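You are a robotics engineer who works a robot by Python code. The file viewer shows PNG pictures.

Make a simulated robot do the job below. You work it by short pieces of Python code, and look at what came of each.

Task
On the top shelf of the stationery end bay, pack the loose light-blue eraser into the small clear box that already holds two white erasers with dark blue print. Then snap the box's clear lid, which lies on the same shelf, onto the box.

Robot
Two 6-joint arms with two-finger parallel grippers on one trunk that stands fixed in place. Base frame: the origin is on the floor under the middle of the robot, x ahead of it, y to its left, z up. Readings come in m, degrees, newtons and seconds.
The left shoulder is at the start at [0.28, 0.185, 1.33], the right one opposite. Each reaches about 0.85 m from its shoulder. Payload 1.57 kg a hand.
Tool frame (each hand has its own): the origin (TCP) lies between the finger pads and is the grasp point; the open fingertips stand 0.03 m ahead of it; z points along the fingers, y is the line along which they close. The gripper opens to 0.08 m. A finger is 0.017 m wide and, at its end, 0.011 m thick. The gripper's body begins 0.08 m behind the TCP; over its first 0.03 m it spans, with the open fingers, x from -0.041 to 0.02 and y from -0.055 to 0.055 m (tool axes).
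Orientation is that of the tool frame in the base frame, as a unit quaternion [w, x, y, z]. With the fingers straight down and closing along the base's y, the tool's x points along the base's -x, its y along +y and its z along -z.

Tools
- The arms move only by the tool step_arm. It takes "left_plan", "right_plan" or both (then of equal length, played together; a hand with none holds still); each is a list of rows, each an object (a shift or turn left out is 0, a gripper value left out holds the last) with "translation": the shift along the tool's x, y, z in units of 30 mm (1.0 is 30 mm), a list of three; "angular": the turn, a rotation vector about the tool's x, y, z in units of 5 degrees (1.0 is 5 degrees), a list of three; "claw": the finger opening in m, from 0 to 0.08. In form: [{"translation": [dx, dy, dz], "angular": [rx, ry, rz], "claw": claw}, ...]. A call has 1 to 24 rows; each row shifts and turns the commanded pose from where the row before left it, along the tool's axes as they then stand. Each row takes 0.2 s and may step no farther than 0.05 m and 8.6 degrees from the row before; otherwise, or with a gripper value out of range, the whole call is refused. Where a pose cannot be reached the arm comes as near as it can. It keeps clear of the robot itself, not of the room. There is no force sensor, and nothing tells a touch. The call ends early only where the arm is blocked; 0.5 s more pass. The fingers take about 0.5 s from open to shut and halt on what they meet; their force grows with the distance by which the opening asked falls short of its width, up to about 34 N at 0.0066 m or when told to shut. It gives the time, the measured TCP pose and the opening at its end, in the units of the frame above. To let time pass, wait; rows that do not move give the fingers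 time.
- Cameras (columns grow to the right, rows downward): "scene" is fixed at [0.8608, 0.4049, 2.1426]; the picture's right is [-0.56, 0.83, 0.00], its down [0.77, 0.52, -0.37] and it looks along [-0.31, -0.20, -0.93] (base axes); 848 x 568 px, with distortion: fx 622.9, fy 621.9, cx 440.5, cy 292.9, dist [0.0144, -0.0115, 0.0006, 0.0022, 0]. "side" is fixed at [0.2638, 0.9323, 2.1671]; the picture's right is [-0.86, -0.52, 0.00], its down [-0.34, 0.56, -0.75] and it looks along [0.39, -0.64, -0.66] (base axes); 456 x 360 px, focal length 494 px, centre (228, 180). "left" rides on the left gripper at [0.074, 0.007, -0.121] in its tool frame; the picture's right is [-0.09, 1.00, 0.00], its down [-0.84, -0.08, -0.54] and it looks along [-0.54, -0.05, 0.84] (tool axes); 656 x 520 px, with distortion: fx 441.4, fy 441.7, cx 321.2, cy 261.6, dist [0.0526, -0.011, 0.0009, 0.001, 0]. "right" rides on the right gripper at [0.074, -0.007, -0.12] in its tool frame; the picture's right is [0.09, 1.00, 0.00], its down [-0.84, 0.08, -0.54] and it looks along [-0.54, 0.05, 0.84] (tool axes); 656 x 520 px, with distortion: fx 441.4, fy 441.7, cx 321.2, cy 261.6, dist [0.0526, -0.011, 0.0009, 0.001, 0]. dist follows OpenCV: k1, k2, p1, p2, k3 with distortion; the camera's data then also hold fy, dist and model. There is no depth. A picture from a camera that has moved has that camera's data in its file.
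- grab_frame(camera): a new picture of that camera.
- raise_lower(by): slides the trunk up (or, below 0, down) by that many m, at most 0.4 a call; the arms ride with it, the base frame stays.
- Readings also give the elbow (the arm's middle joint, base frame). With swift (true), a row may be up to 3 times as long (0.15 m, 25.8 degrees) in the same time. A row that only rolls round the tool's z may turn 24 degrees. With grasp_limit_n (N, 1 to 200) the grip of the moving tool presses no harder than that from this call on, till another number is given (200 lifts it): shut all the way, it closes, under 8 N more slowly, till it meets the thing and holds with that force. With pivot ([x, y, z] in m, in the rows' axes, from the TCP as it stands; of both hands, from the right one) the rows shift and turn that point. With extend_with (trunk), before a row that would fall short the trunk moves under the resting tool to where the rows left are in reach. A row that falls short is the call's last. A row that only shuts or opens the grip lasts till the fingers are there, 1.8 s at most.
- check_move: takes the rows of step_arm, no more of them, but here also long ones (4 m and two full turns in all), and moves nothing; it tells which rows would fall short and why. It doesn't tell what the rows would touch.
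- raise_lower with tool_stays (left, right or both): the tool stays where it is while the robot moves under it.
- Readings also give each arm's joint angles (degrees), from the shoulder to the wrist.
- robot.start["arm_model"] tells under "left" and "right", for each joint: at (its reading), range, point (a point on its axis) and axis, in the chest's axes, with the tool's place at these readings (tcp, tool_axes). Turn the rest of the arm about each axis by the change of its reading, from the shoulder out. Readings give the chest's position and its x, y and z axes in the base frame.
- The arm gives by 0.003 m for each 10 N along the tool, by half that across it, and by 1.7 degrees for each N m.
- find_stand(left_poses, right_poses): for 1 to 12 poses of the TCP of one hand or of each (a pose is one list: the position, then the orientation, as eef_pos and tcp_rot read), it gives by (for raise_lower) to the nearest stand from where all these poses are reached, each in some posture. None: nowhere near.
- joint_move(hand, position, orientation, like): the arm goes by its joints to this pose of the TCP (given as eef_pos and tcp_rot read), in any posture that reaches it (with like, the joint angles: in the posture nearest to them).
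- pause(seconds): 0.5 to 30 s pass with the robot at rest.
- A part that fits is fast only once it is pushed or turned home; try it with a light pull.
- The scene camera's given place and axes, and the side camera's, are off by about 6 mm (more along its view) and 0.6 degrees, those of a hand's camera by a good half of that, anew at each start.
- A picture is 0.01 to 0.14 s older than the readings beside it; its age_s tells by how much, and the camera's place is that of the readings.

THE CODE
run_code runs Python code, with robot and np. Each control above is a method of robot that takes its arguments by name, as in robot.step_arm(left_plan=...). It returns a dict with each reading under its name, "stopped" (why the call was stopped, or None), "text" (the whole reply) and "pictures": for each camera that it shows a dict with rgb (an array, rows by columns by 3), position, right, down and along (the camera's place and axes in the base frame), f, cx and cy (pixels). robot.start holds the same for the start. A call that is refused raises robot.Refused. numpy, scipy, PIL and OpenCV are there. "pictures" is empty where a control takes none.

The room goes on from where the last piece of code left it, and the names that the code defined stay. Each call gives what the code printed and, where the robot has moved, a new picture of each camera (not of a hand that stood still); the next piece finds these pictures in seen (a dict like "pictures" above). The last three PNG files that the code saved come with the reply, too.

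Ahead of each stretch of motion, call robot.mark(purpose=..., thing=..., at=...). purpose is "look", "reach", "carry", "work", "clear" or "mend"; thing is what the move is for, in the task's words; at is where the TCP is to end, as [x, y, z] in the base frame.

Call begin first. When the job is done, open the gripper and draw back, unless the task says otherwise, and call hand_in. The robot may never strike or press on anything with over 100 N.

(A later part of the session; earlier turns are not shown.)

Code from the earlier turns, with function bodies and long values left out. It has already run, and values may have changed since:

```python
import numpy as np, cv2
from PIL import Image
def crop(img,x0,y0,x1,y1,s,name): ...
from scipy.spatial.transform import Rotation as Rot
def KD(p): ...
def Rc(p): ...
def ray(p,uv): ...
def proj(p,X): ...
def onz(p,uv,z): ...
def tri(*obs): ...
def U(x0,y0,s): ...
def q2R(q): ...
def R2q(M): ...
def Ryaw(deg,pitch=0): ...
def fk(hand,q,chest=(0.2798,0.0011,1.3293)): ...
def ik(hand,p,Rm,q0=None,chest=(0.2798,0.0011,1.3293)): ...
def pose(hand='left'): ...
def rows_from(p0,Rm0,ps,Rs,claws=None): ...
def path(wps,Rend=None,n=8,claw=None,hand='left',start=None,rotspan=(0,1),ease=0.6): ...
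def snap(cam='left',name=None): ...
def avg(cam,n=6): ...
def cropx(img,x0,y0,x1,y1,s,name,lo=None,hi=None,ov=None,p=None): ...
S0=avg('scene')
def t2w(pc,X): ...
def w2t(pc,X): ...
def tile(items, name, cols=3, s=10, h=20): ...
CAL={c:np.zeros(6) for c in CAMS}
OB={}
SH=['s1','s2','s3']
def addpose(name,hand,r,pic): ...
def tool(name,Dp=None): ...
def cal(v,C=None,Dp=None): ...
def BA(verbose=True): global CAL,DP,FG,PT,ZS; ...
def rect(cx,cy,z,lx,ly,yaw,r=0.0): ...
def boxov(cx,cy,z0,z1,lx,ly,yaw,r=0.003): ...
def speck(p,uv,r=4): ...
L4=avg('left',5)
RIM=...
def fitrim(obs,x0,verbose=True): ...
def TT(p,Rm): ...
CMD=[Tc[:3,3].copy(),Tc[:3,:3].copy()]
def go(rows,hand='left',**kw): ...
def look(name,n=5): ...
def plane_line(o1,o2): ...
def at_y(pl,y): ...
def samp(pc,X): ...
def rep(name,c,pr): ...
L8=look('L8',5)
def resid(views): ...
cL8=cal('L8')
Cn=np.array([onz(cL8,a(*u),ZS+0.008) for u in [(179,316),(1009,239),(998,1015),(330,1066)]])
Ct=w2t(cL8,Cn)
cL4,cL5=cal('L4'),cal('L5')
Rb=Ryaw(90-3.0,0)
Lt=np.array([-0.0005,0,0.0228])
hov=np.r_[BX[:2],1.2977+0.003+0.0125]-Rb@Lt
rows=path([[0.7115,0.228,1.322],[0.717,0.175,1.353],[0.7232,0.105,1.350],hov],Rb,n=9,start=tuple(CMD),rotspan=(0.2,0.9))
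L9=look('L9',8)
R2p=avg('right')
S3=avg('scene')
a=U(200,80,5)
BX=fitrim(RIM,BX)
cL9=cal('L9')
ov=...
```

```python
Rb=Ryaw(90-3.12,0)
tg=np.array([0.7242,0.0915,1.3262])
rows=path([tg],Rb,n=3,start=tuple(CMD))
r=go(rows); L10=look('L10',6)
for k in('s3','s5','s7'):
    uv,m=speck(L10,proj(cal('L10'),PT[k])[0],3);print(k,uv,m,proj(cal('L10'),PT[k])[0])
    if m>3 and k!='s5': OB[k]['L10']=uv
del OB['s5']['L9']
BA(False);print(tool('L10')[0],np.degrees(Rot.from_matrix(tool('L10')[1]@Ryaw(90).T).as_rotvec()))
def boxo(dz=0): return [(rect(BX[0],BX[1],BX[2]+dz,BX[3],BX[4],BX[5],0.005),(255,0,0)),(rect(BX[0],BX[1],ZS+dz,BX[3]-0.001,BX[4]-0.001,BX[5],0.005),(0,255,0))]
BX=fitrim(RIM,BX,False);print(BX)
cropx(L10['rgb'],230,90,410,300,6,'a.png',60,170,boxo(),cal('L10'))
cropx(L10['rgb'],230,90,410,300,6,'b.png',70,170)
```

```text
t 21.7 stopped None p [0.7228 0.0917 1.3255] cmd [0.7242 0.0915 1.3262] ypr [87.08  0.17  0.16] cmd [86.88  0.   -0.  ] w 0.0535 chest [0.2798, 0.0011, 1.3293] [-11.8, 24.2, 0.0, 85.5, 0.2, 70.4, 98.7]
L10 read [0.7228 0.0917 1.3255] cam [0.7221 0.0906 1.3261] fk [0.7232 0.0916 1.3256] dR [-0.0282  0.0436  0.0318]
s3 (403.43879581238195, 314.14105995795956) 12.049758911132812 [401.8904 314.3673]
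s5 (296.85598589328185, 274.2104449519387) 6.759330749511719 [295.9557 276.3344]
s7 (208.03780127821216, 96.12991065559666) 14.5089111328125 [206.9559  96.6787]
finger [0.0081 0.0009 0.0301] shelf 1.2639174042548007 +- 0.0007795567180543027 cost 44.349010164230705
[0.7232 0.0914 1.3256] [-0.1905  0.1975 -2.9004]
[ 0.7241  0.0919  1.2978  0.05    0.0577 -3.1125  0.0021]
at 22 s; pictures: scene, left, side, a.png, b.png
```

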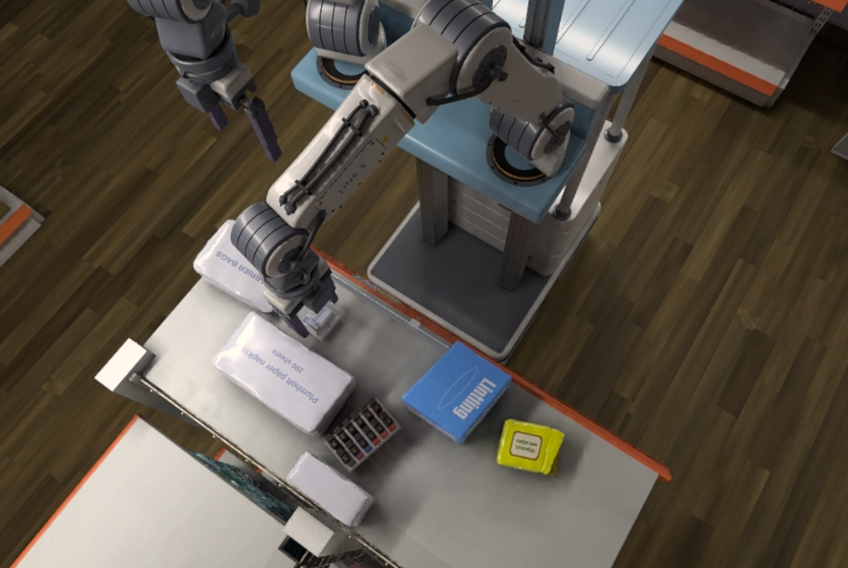

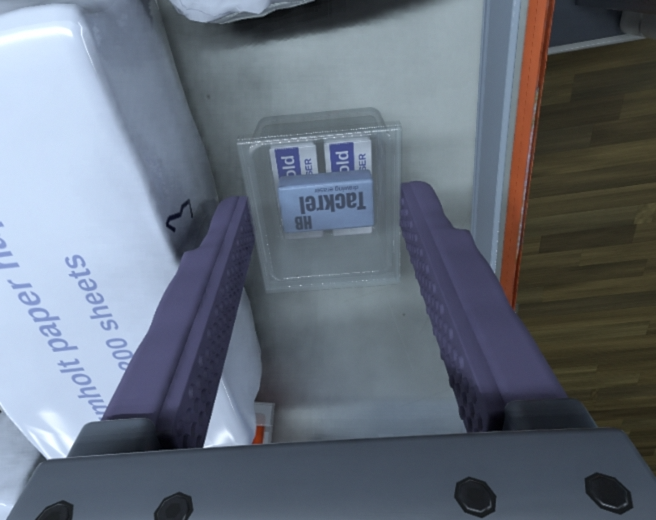

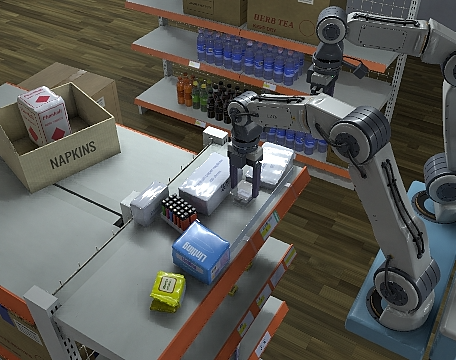

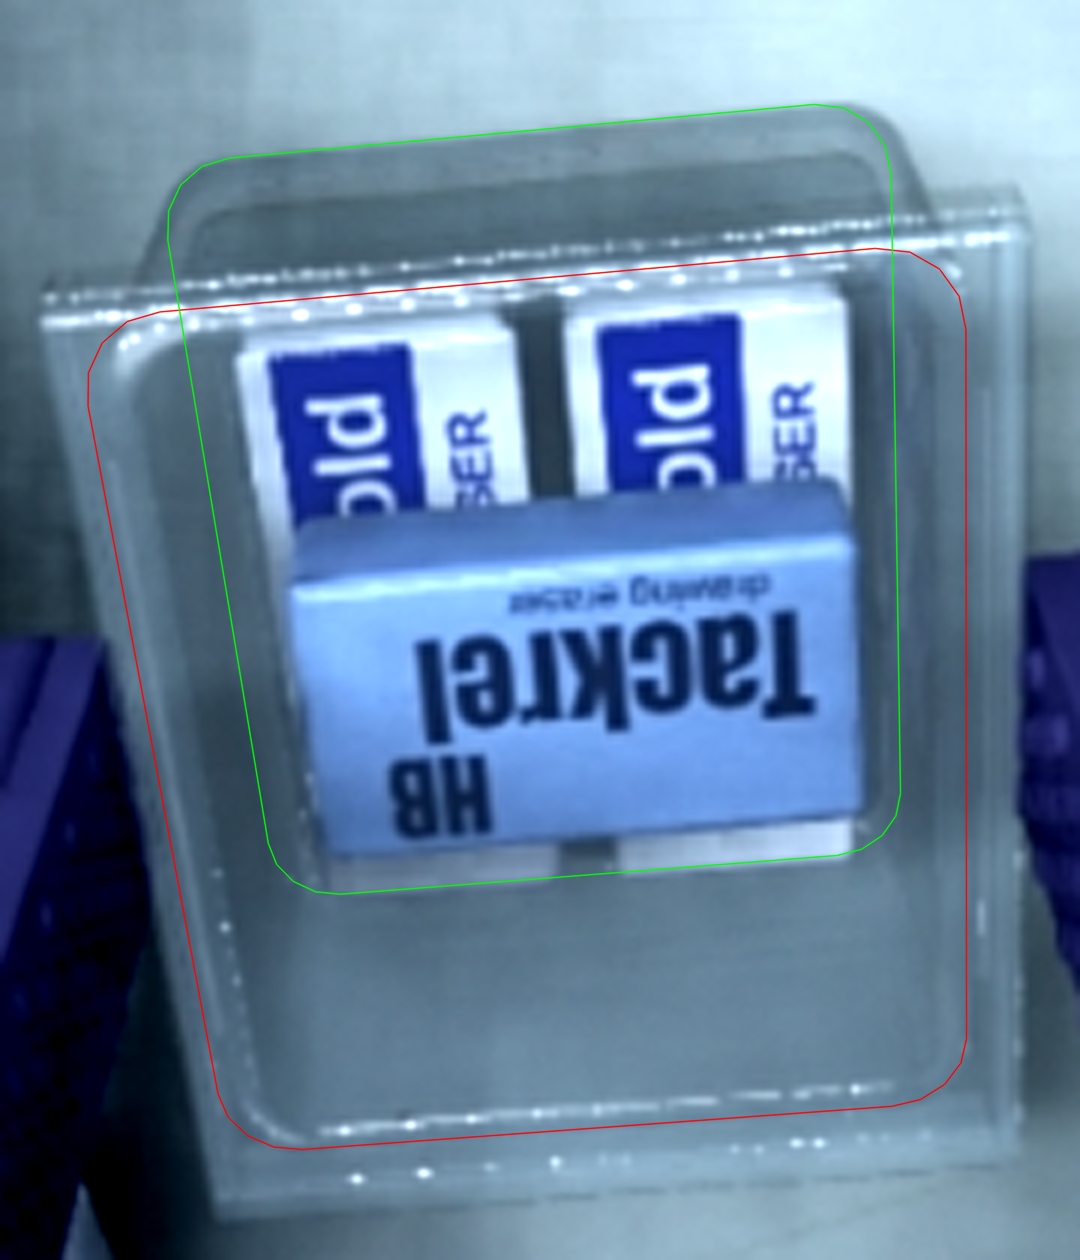

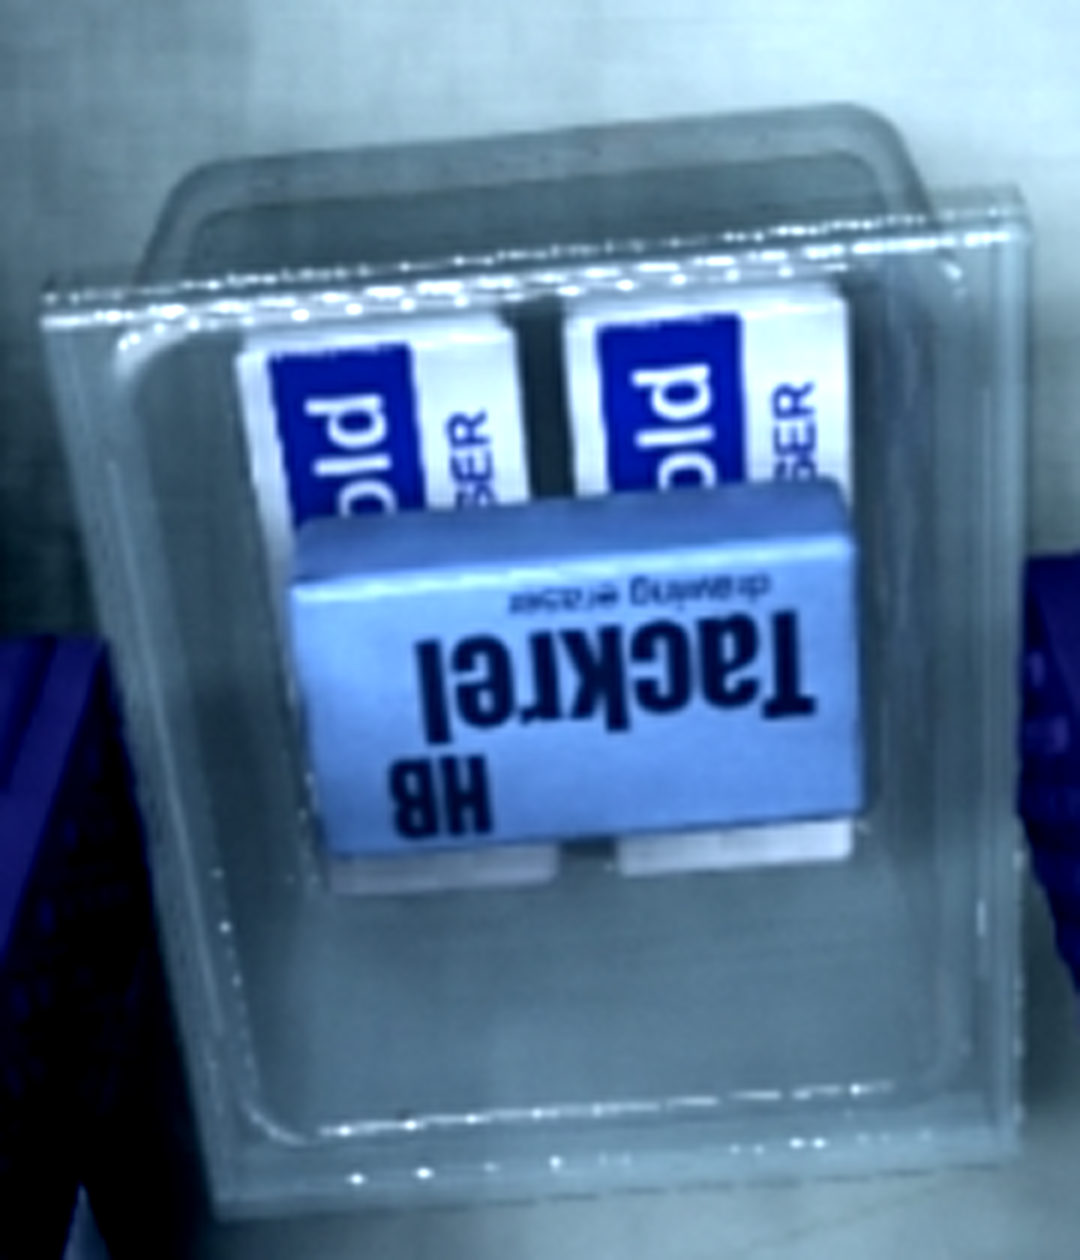

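```python
tg=np.array([0.7242,0.0915,1.3172])
rows=path([tg],CMD[1],n=4,start=tuple(CMD),ease=0.2)
robot.mark(purpose='work',thing="the box's clear lid",at=[0.7236,0.0915,1.3234])
r=go(rows); L11=look('L11',6)
for k in('s3','s7'):
    uv,m=speck(L11,proj(cal('L11'),PT[k])[0],3);print(k,uv,m,proj(cal('L11'),PT[k])[0])
    if m>3: OB[k]['L11']=uv
BA(False);print(tool('L11')[0],np.degrees(Rot.from_matrix(tool('L11')[1]@Ryaw(90).T).as_rotvec()))
cropx(L11['rgb'],230,90,410,300,6,'a.png',60,170,boxo(),cal('L11'))
cropx(L11['rgb'],230,90,410,300,6,'b.png',70,170)
```

```text
t 22.8 stopped None p [0.7234 0.0903 1.3232] cmd [0.7242 0.0915 1.3172] ypr [86.92  0.16 -0.  ] cmd [86.88  0.   -0.  ] w 0.0535 chest [0.2793, 0.001, 1.3295] [-11.8, 24.3, 0.0, 85.8, 0.2, 69.9, 98.7]
L11 read [0.7234 0.0903 1.3232] cam [0.7228 0.091  1.3234] fk [0.7236 0.0915 1.3235] dR [-0.0615  0.0163  0.1016]
s3 (405.1974520334589, 316.83400080923917) 13.629371643066406 [404.6062 317.7653]
s7 (208.90570473923114, 97.39709211677416) 13.513267517089844 [207.8626  98.9745]
finger [0.0081 0.0009 0.0301] shelf 1.2638648037863733 +- 0.0007716834323251061 cost 45.114940401851484
[0.7236 0.0913 1.3236] [-0.2207  0.0079 -2.9666]
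at 23 s; pictures: scene, side, a.png, b.png
```

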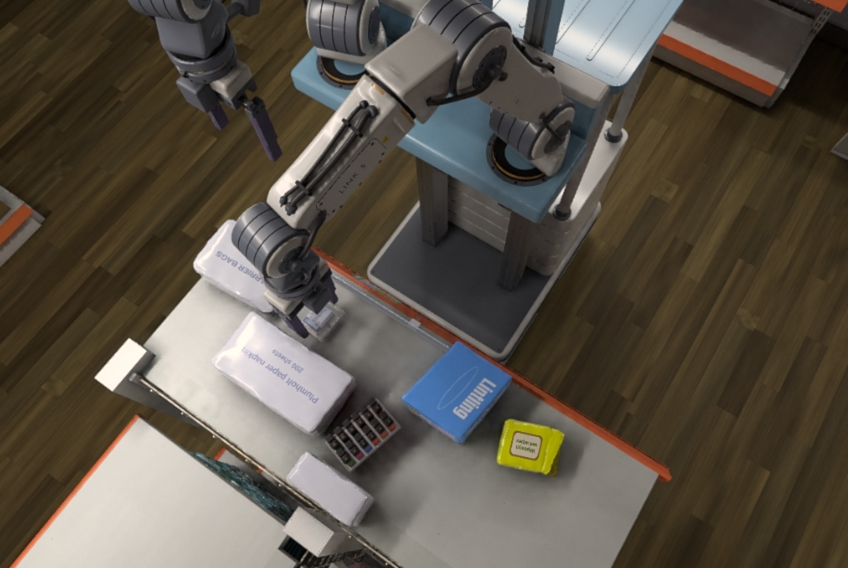

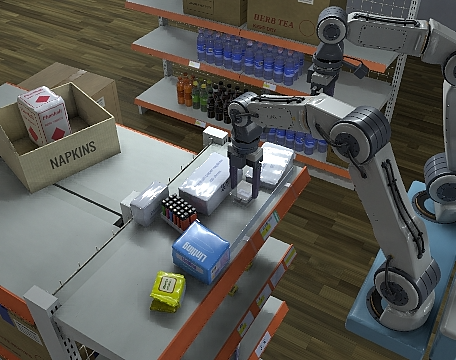

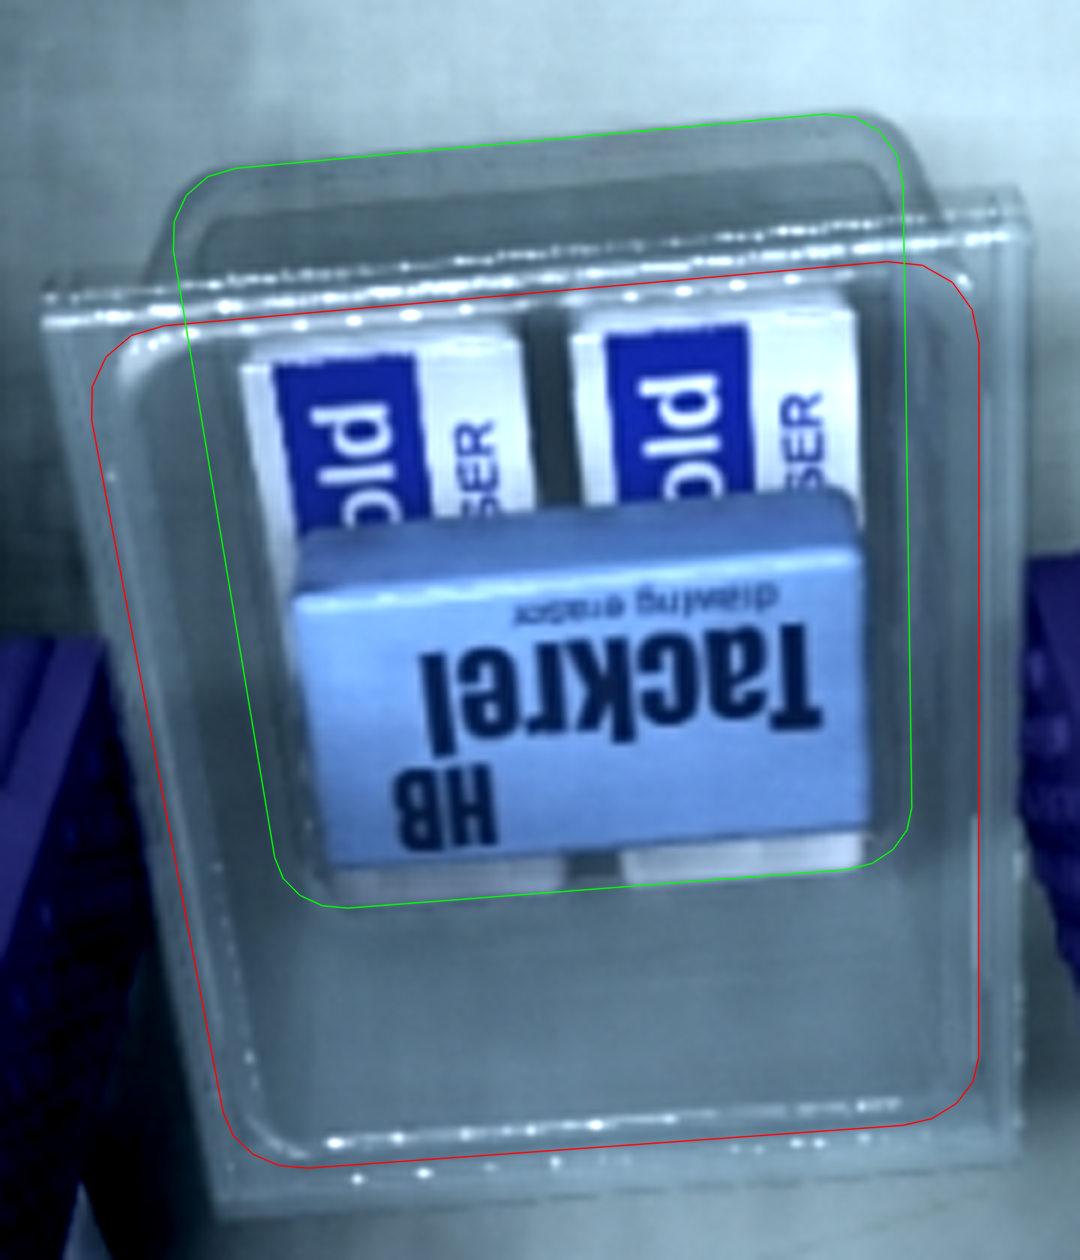

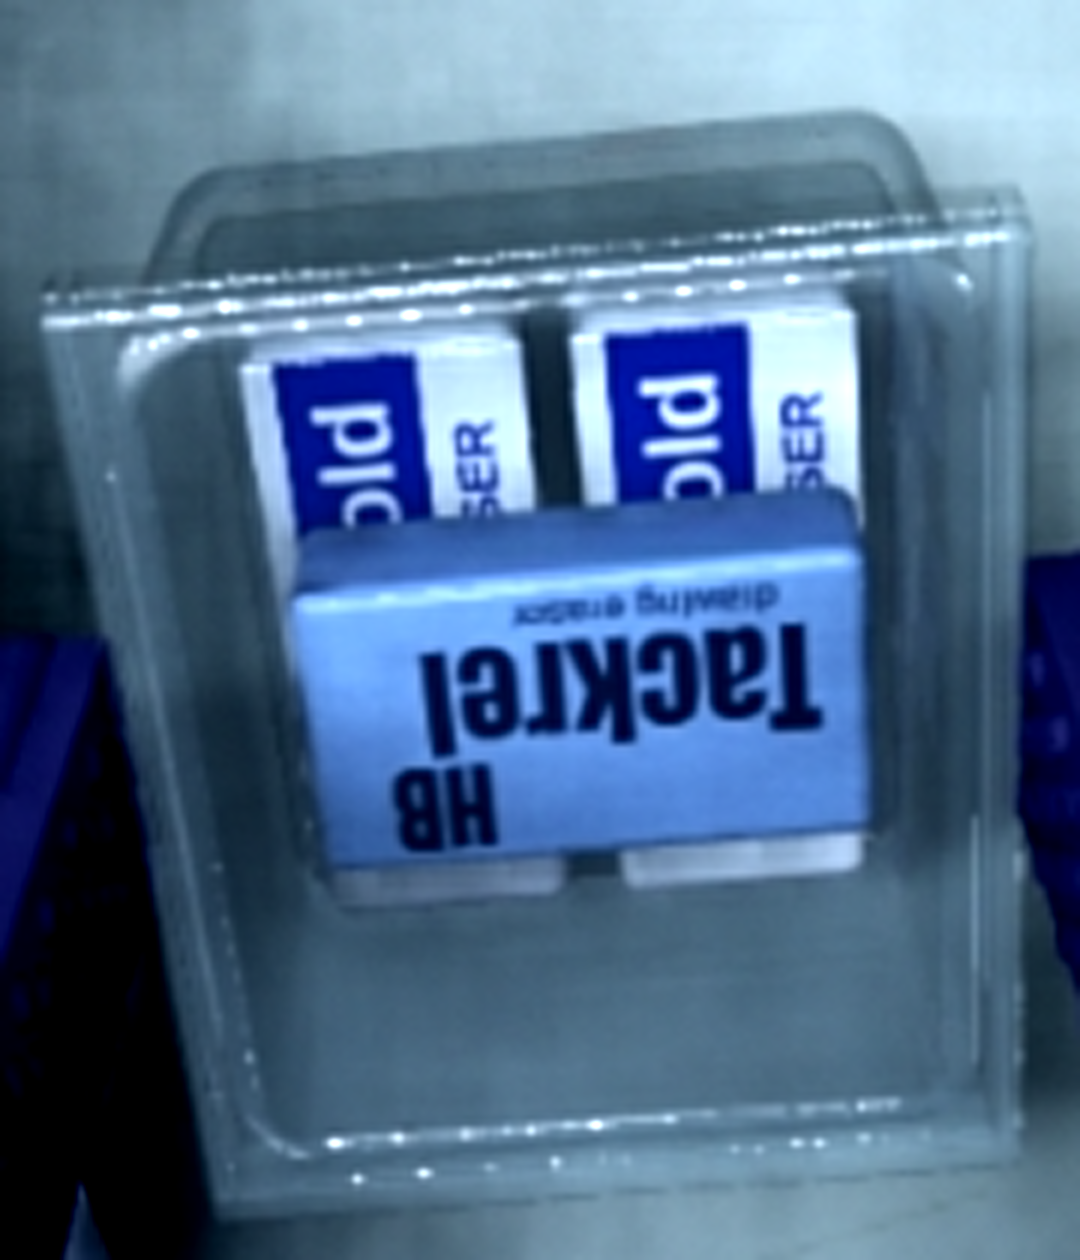

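```python
tg=np.array([0.7242,0.0915,1.3315])
rows=path([tg],CMD[1],n=3,start=tuple(CMD),ease=0.3)
robot.mark(purpose='work',thing="the box's clear lid",at=[float(v) for v in tg])
r=go(rows); L12=look('L12',6)
for k in('s3','s7'):
    uv,m=speck(L12,proj(cal('L12'),PT[k])[0],3);print(k,uv,m,proj(cal('L12'),PT[k])[0])
    if m>3: OB[k]['L12']=uv
BA(False);print(tool('L12')[0],np.degrees(Rot.from_matrix(tool('L12')[1]@Ryaw(90).T).as_rotvec()))
def shift(pa,pb,x0,y0,x1,y1):
    A=np.array(pa['rgb'],np.float32).mean(2);B=np.array(pb['rgb'],np.float32).mean(2)
    W=np.eye(2,3,dtype=np.float32);W[:,2]=[x0,y0]
    m=cv2.matchTemplate(B,A[y0:y1,x0:x1],cv2.TM_CCOEFF_NORMED);j,i=np.unravel_index(m.argmax(),m.shape);W[:,2]=[i,j]
    cc,W=cv2.findTransformECC(np.ascontiguousarray(A[y0:y1,x0:x1]),B,W,cv2.MOTION_TRANSLATION,(3,50,1e-5),None,1)
    return (W[:,2]-[x0,y0]).round(2),round(cc,3)
print('eraser',shift(L11,L12,285,185,372,232),'box foot',shift(L11,L12,255,102,390,122))
cropx(L12['rgb'],230,90,410,300,6,'a.png',60,170,boxo(),cal('L12'))
```

```text
t 23.9 stopped None p [0.7239 0.0917 1.3302] cmd [0.7242 0.0915 1.3315] ypr [87.08  0.09  0.24] cmd [86.88  0.   -0.  ] w 0.0535 chest [0.2798, 0.0011, 1.3293] [-11.8, 24.1, 0.0, 84.5, 0.2, 71.6, 98.8]
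L12 read [0.7239 0.0917 1.3302] cam [0.7242 0.0925 1.33  ] fk [0.7235 0.0915 1.3314] dR [-0.1749 -0.0189 -0.1245]
s3 (402.910654546388, 307.2593158074308) 13.539283752441406 [403.2832 307.3298]
s7 (212.88433453082675, 93.27775287808362) 13.601959228515625 [211.946   92.0419]
finger [0.0081 0.0009 0.0301] shelf 1.2638752097942278 +- 0.0007673055451115803 cost 46.4876440623723
[0.7239 0.0915 1.331 ] [-0.254   0.2226 -3.0348]
eraser (array([-0.05, -0.09]), 0.998) box foot (array([-0.2 , -0.07]), 0.981)
at 24 s; pictures: scene, left, side, a.png
```

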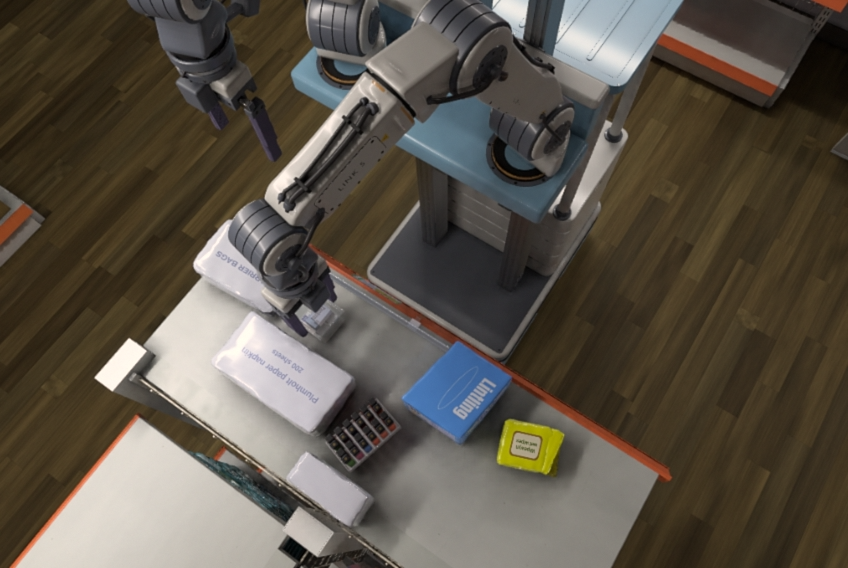

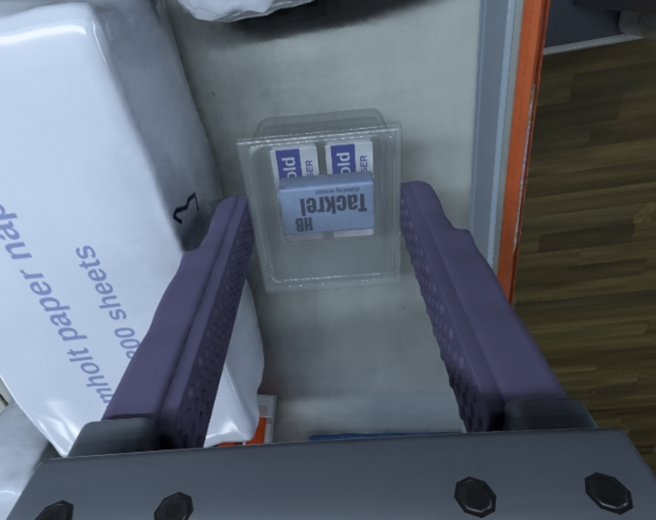

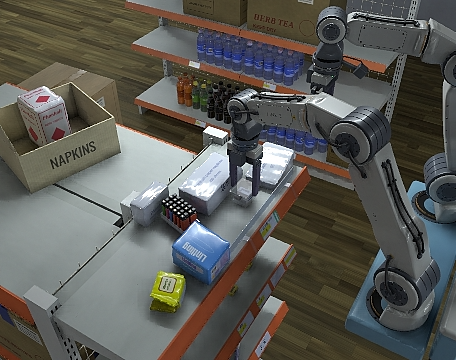

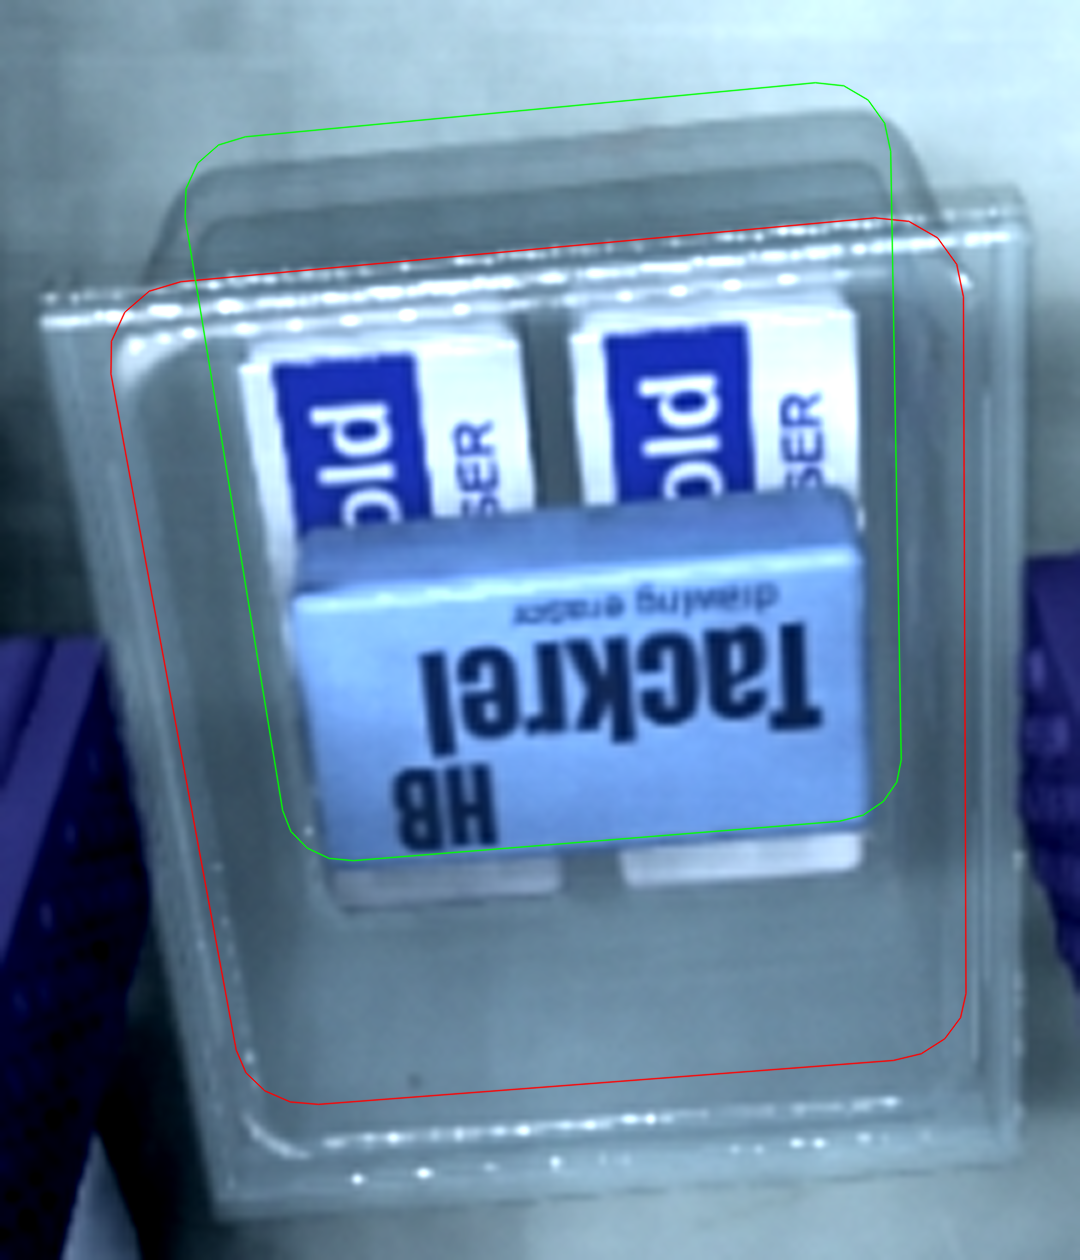

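```python
tg=np.array([0.7242,0.0915,1.3230])
robot.mark(purpose='carry',thing='the closed box',at=[float(v) for v in tg])
r=go(path([tg],CMD[1],n=3,start=tuple(CMD),ease=0.5))
end=np.array([0.665,0.15,1.45])
rows_b=path([[0.7235,0.0915,1.365],[0.712,0.102,1.405],end],CMD[1],n=7,start=tuple(CMD))
rows_b[4]['claw']=0.07; rows_b[5]['claw']=0.08
rows=[{'claw':0.0605}]+rows_b
robot.mark(purpose='clear',thing='the closed box',at=[float(v) for v in end])
r=go(rows); L13=look('L13',5); S4=avg('scene'); R4=avg('right')
cropx(S4['rgb'],280,280,360,355,12,'a.png',40,220)
cropx(R4['rgb'],465,215,580,320,9,'b.png',30,190)
d=np.abs(S4['rgb']/S4['rgb'].mean()-S0['rgb']/S0['rgb'].mean()).mean(2)
Image.fromarray(np.clip(d[190:568,130:690]*300,0,255).astype(np.uint8)).resize((1120,756)).save('c.png')
```

```text
t 24.9 stopped None p [0.724  0.0923 1.3239] cmd [0.7242 0.0915 1.323 ] ypr [87.08  0.17  0.16] cmd [86.88  0.   -0.  ] w 0.0535 chest [0.2796, 0.0011, 1.3294] [-11.7, 24.4, 0.0, 85.6, 0.2, 70.1, 98.7]
t 27.4 stopped None p [0.6635 0.15   1.4502] cmd [0.665 0.15  1.45 ] ypr [87.08  0.32 -0.17] cmd [86.88  0.   -0.  ] w 0.0795 chest [0.2798, 0.0011, 1.3293] [-5.1, 10.2, 0.0, 81.4, 0.3, 88.3, 92.0]
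L13 read [0.6635 0.15   1.4502] cam [0.6649 0.1503 1.45  ] fk [0.6641 0.1495 1.4497] dR [ 0.0405  0.0277 -0.1542]
at 27 s; pictures: scene, left, side, a.png, b.png, c.png
```

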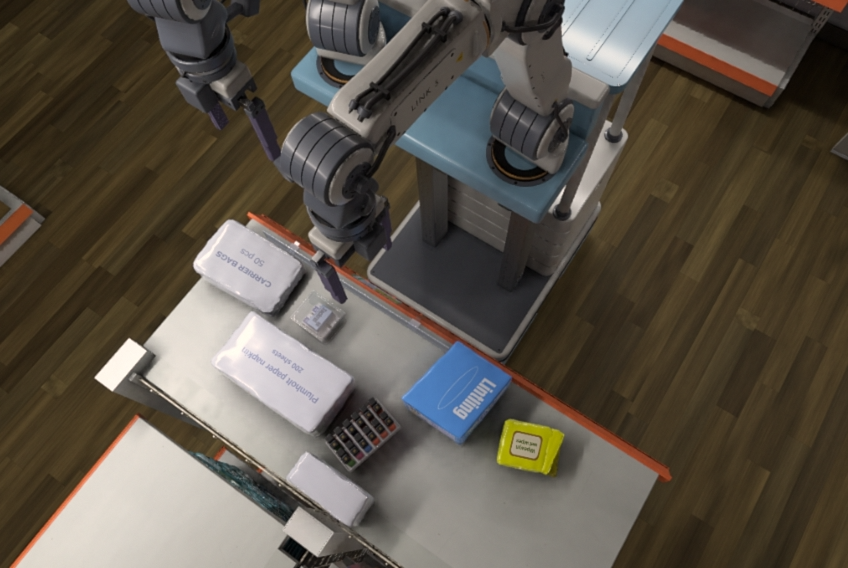

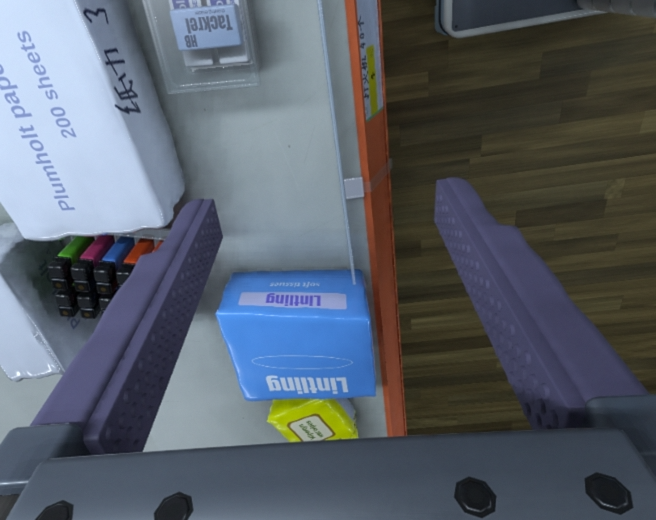

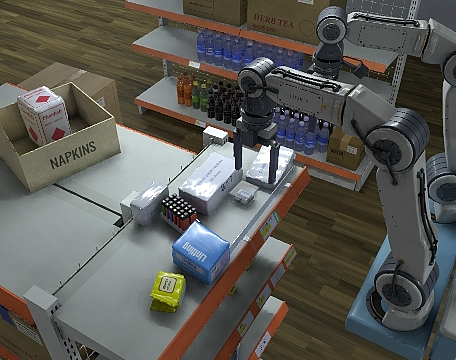

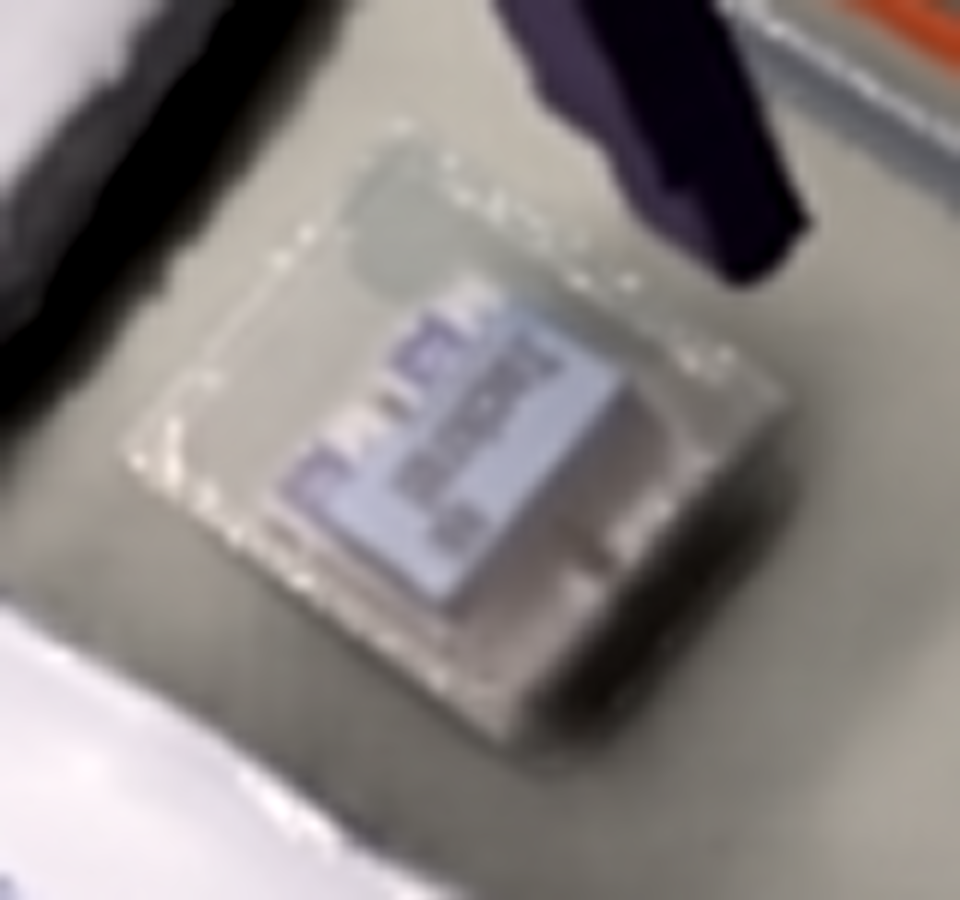

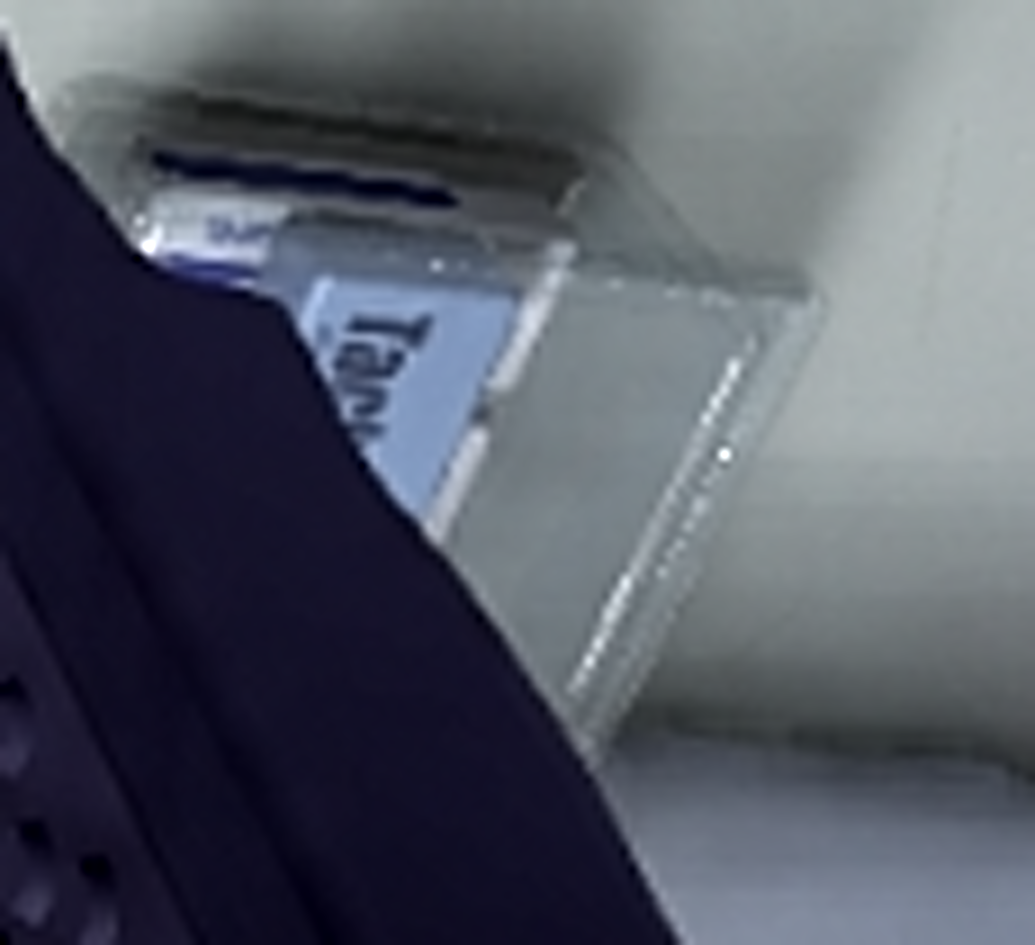

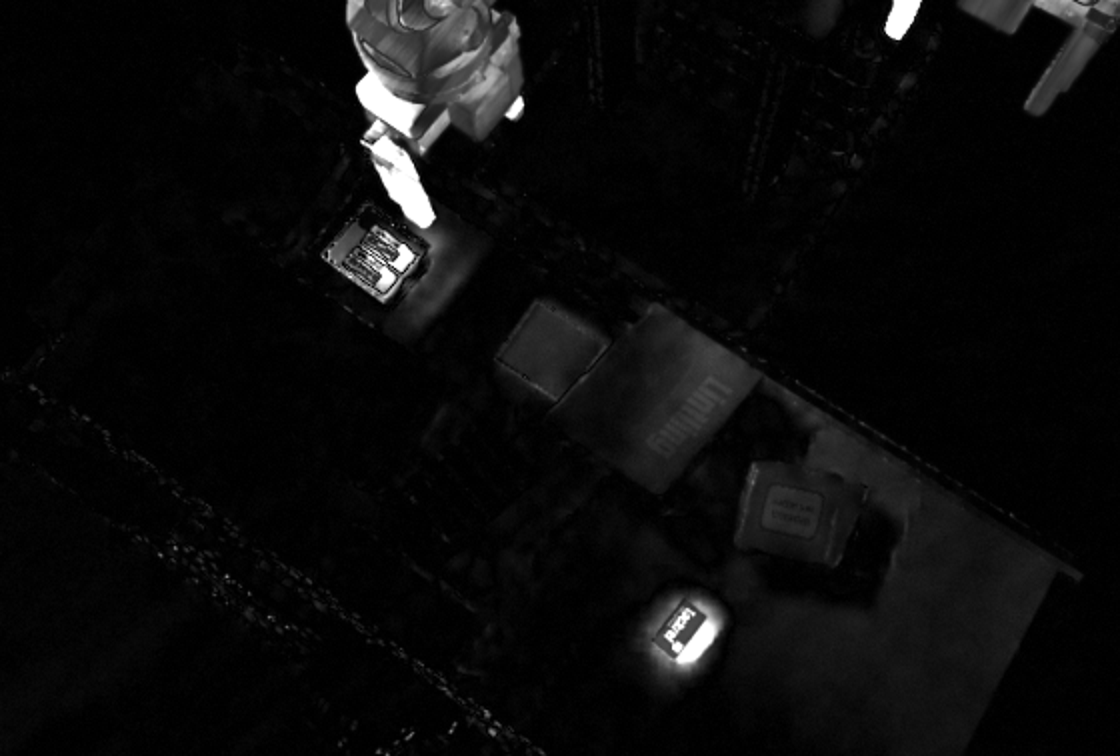

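Request:
hand_in()

```text
Handed in.
```

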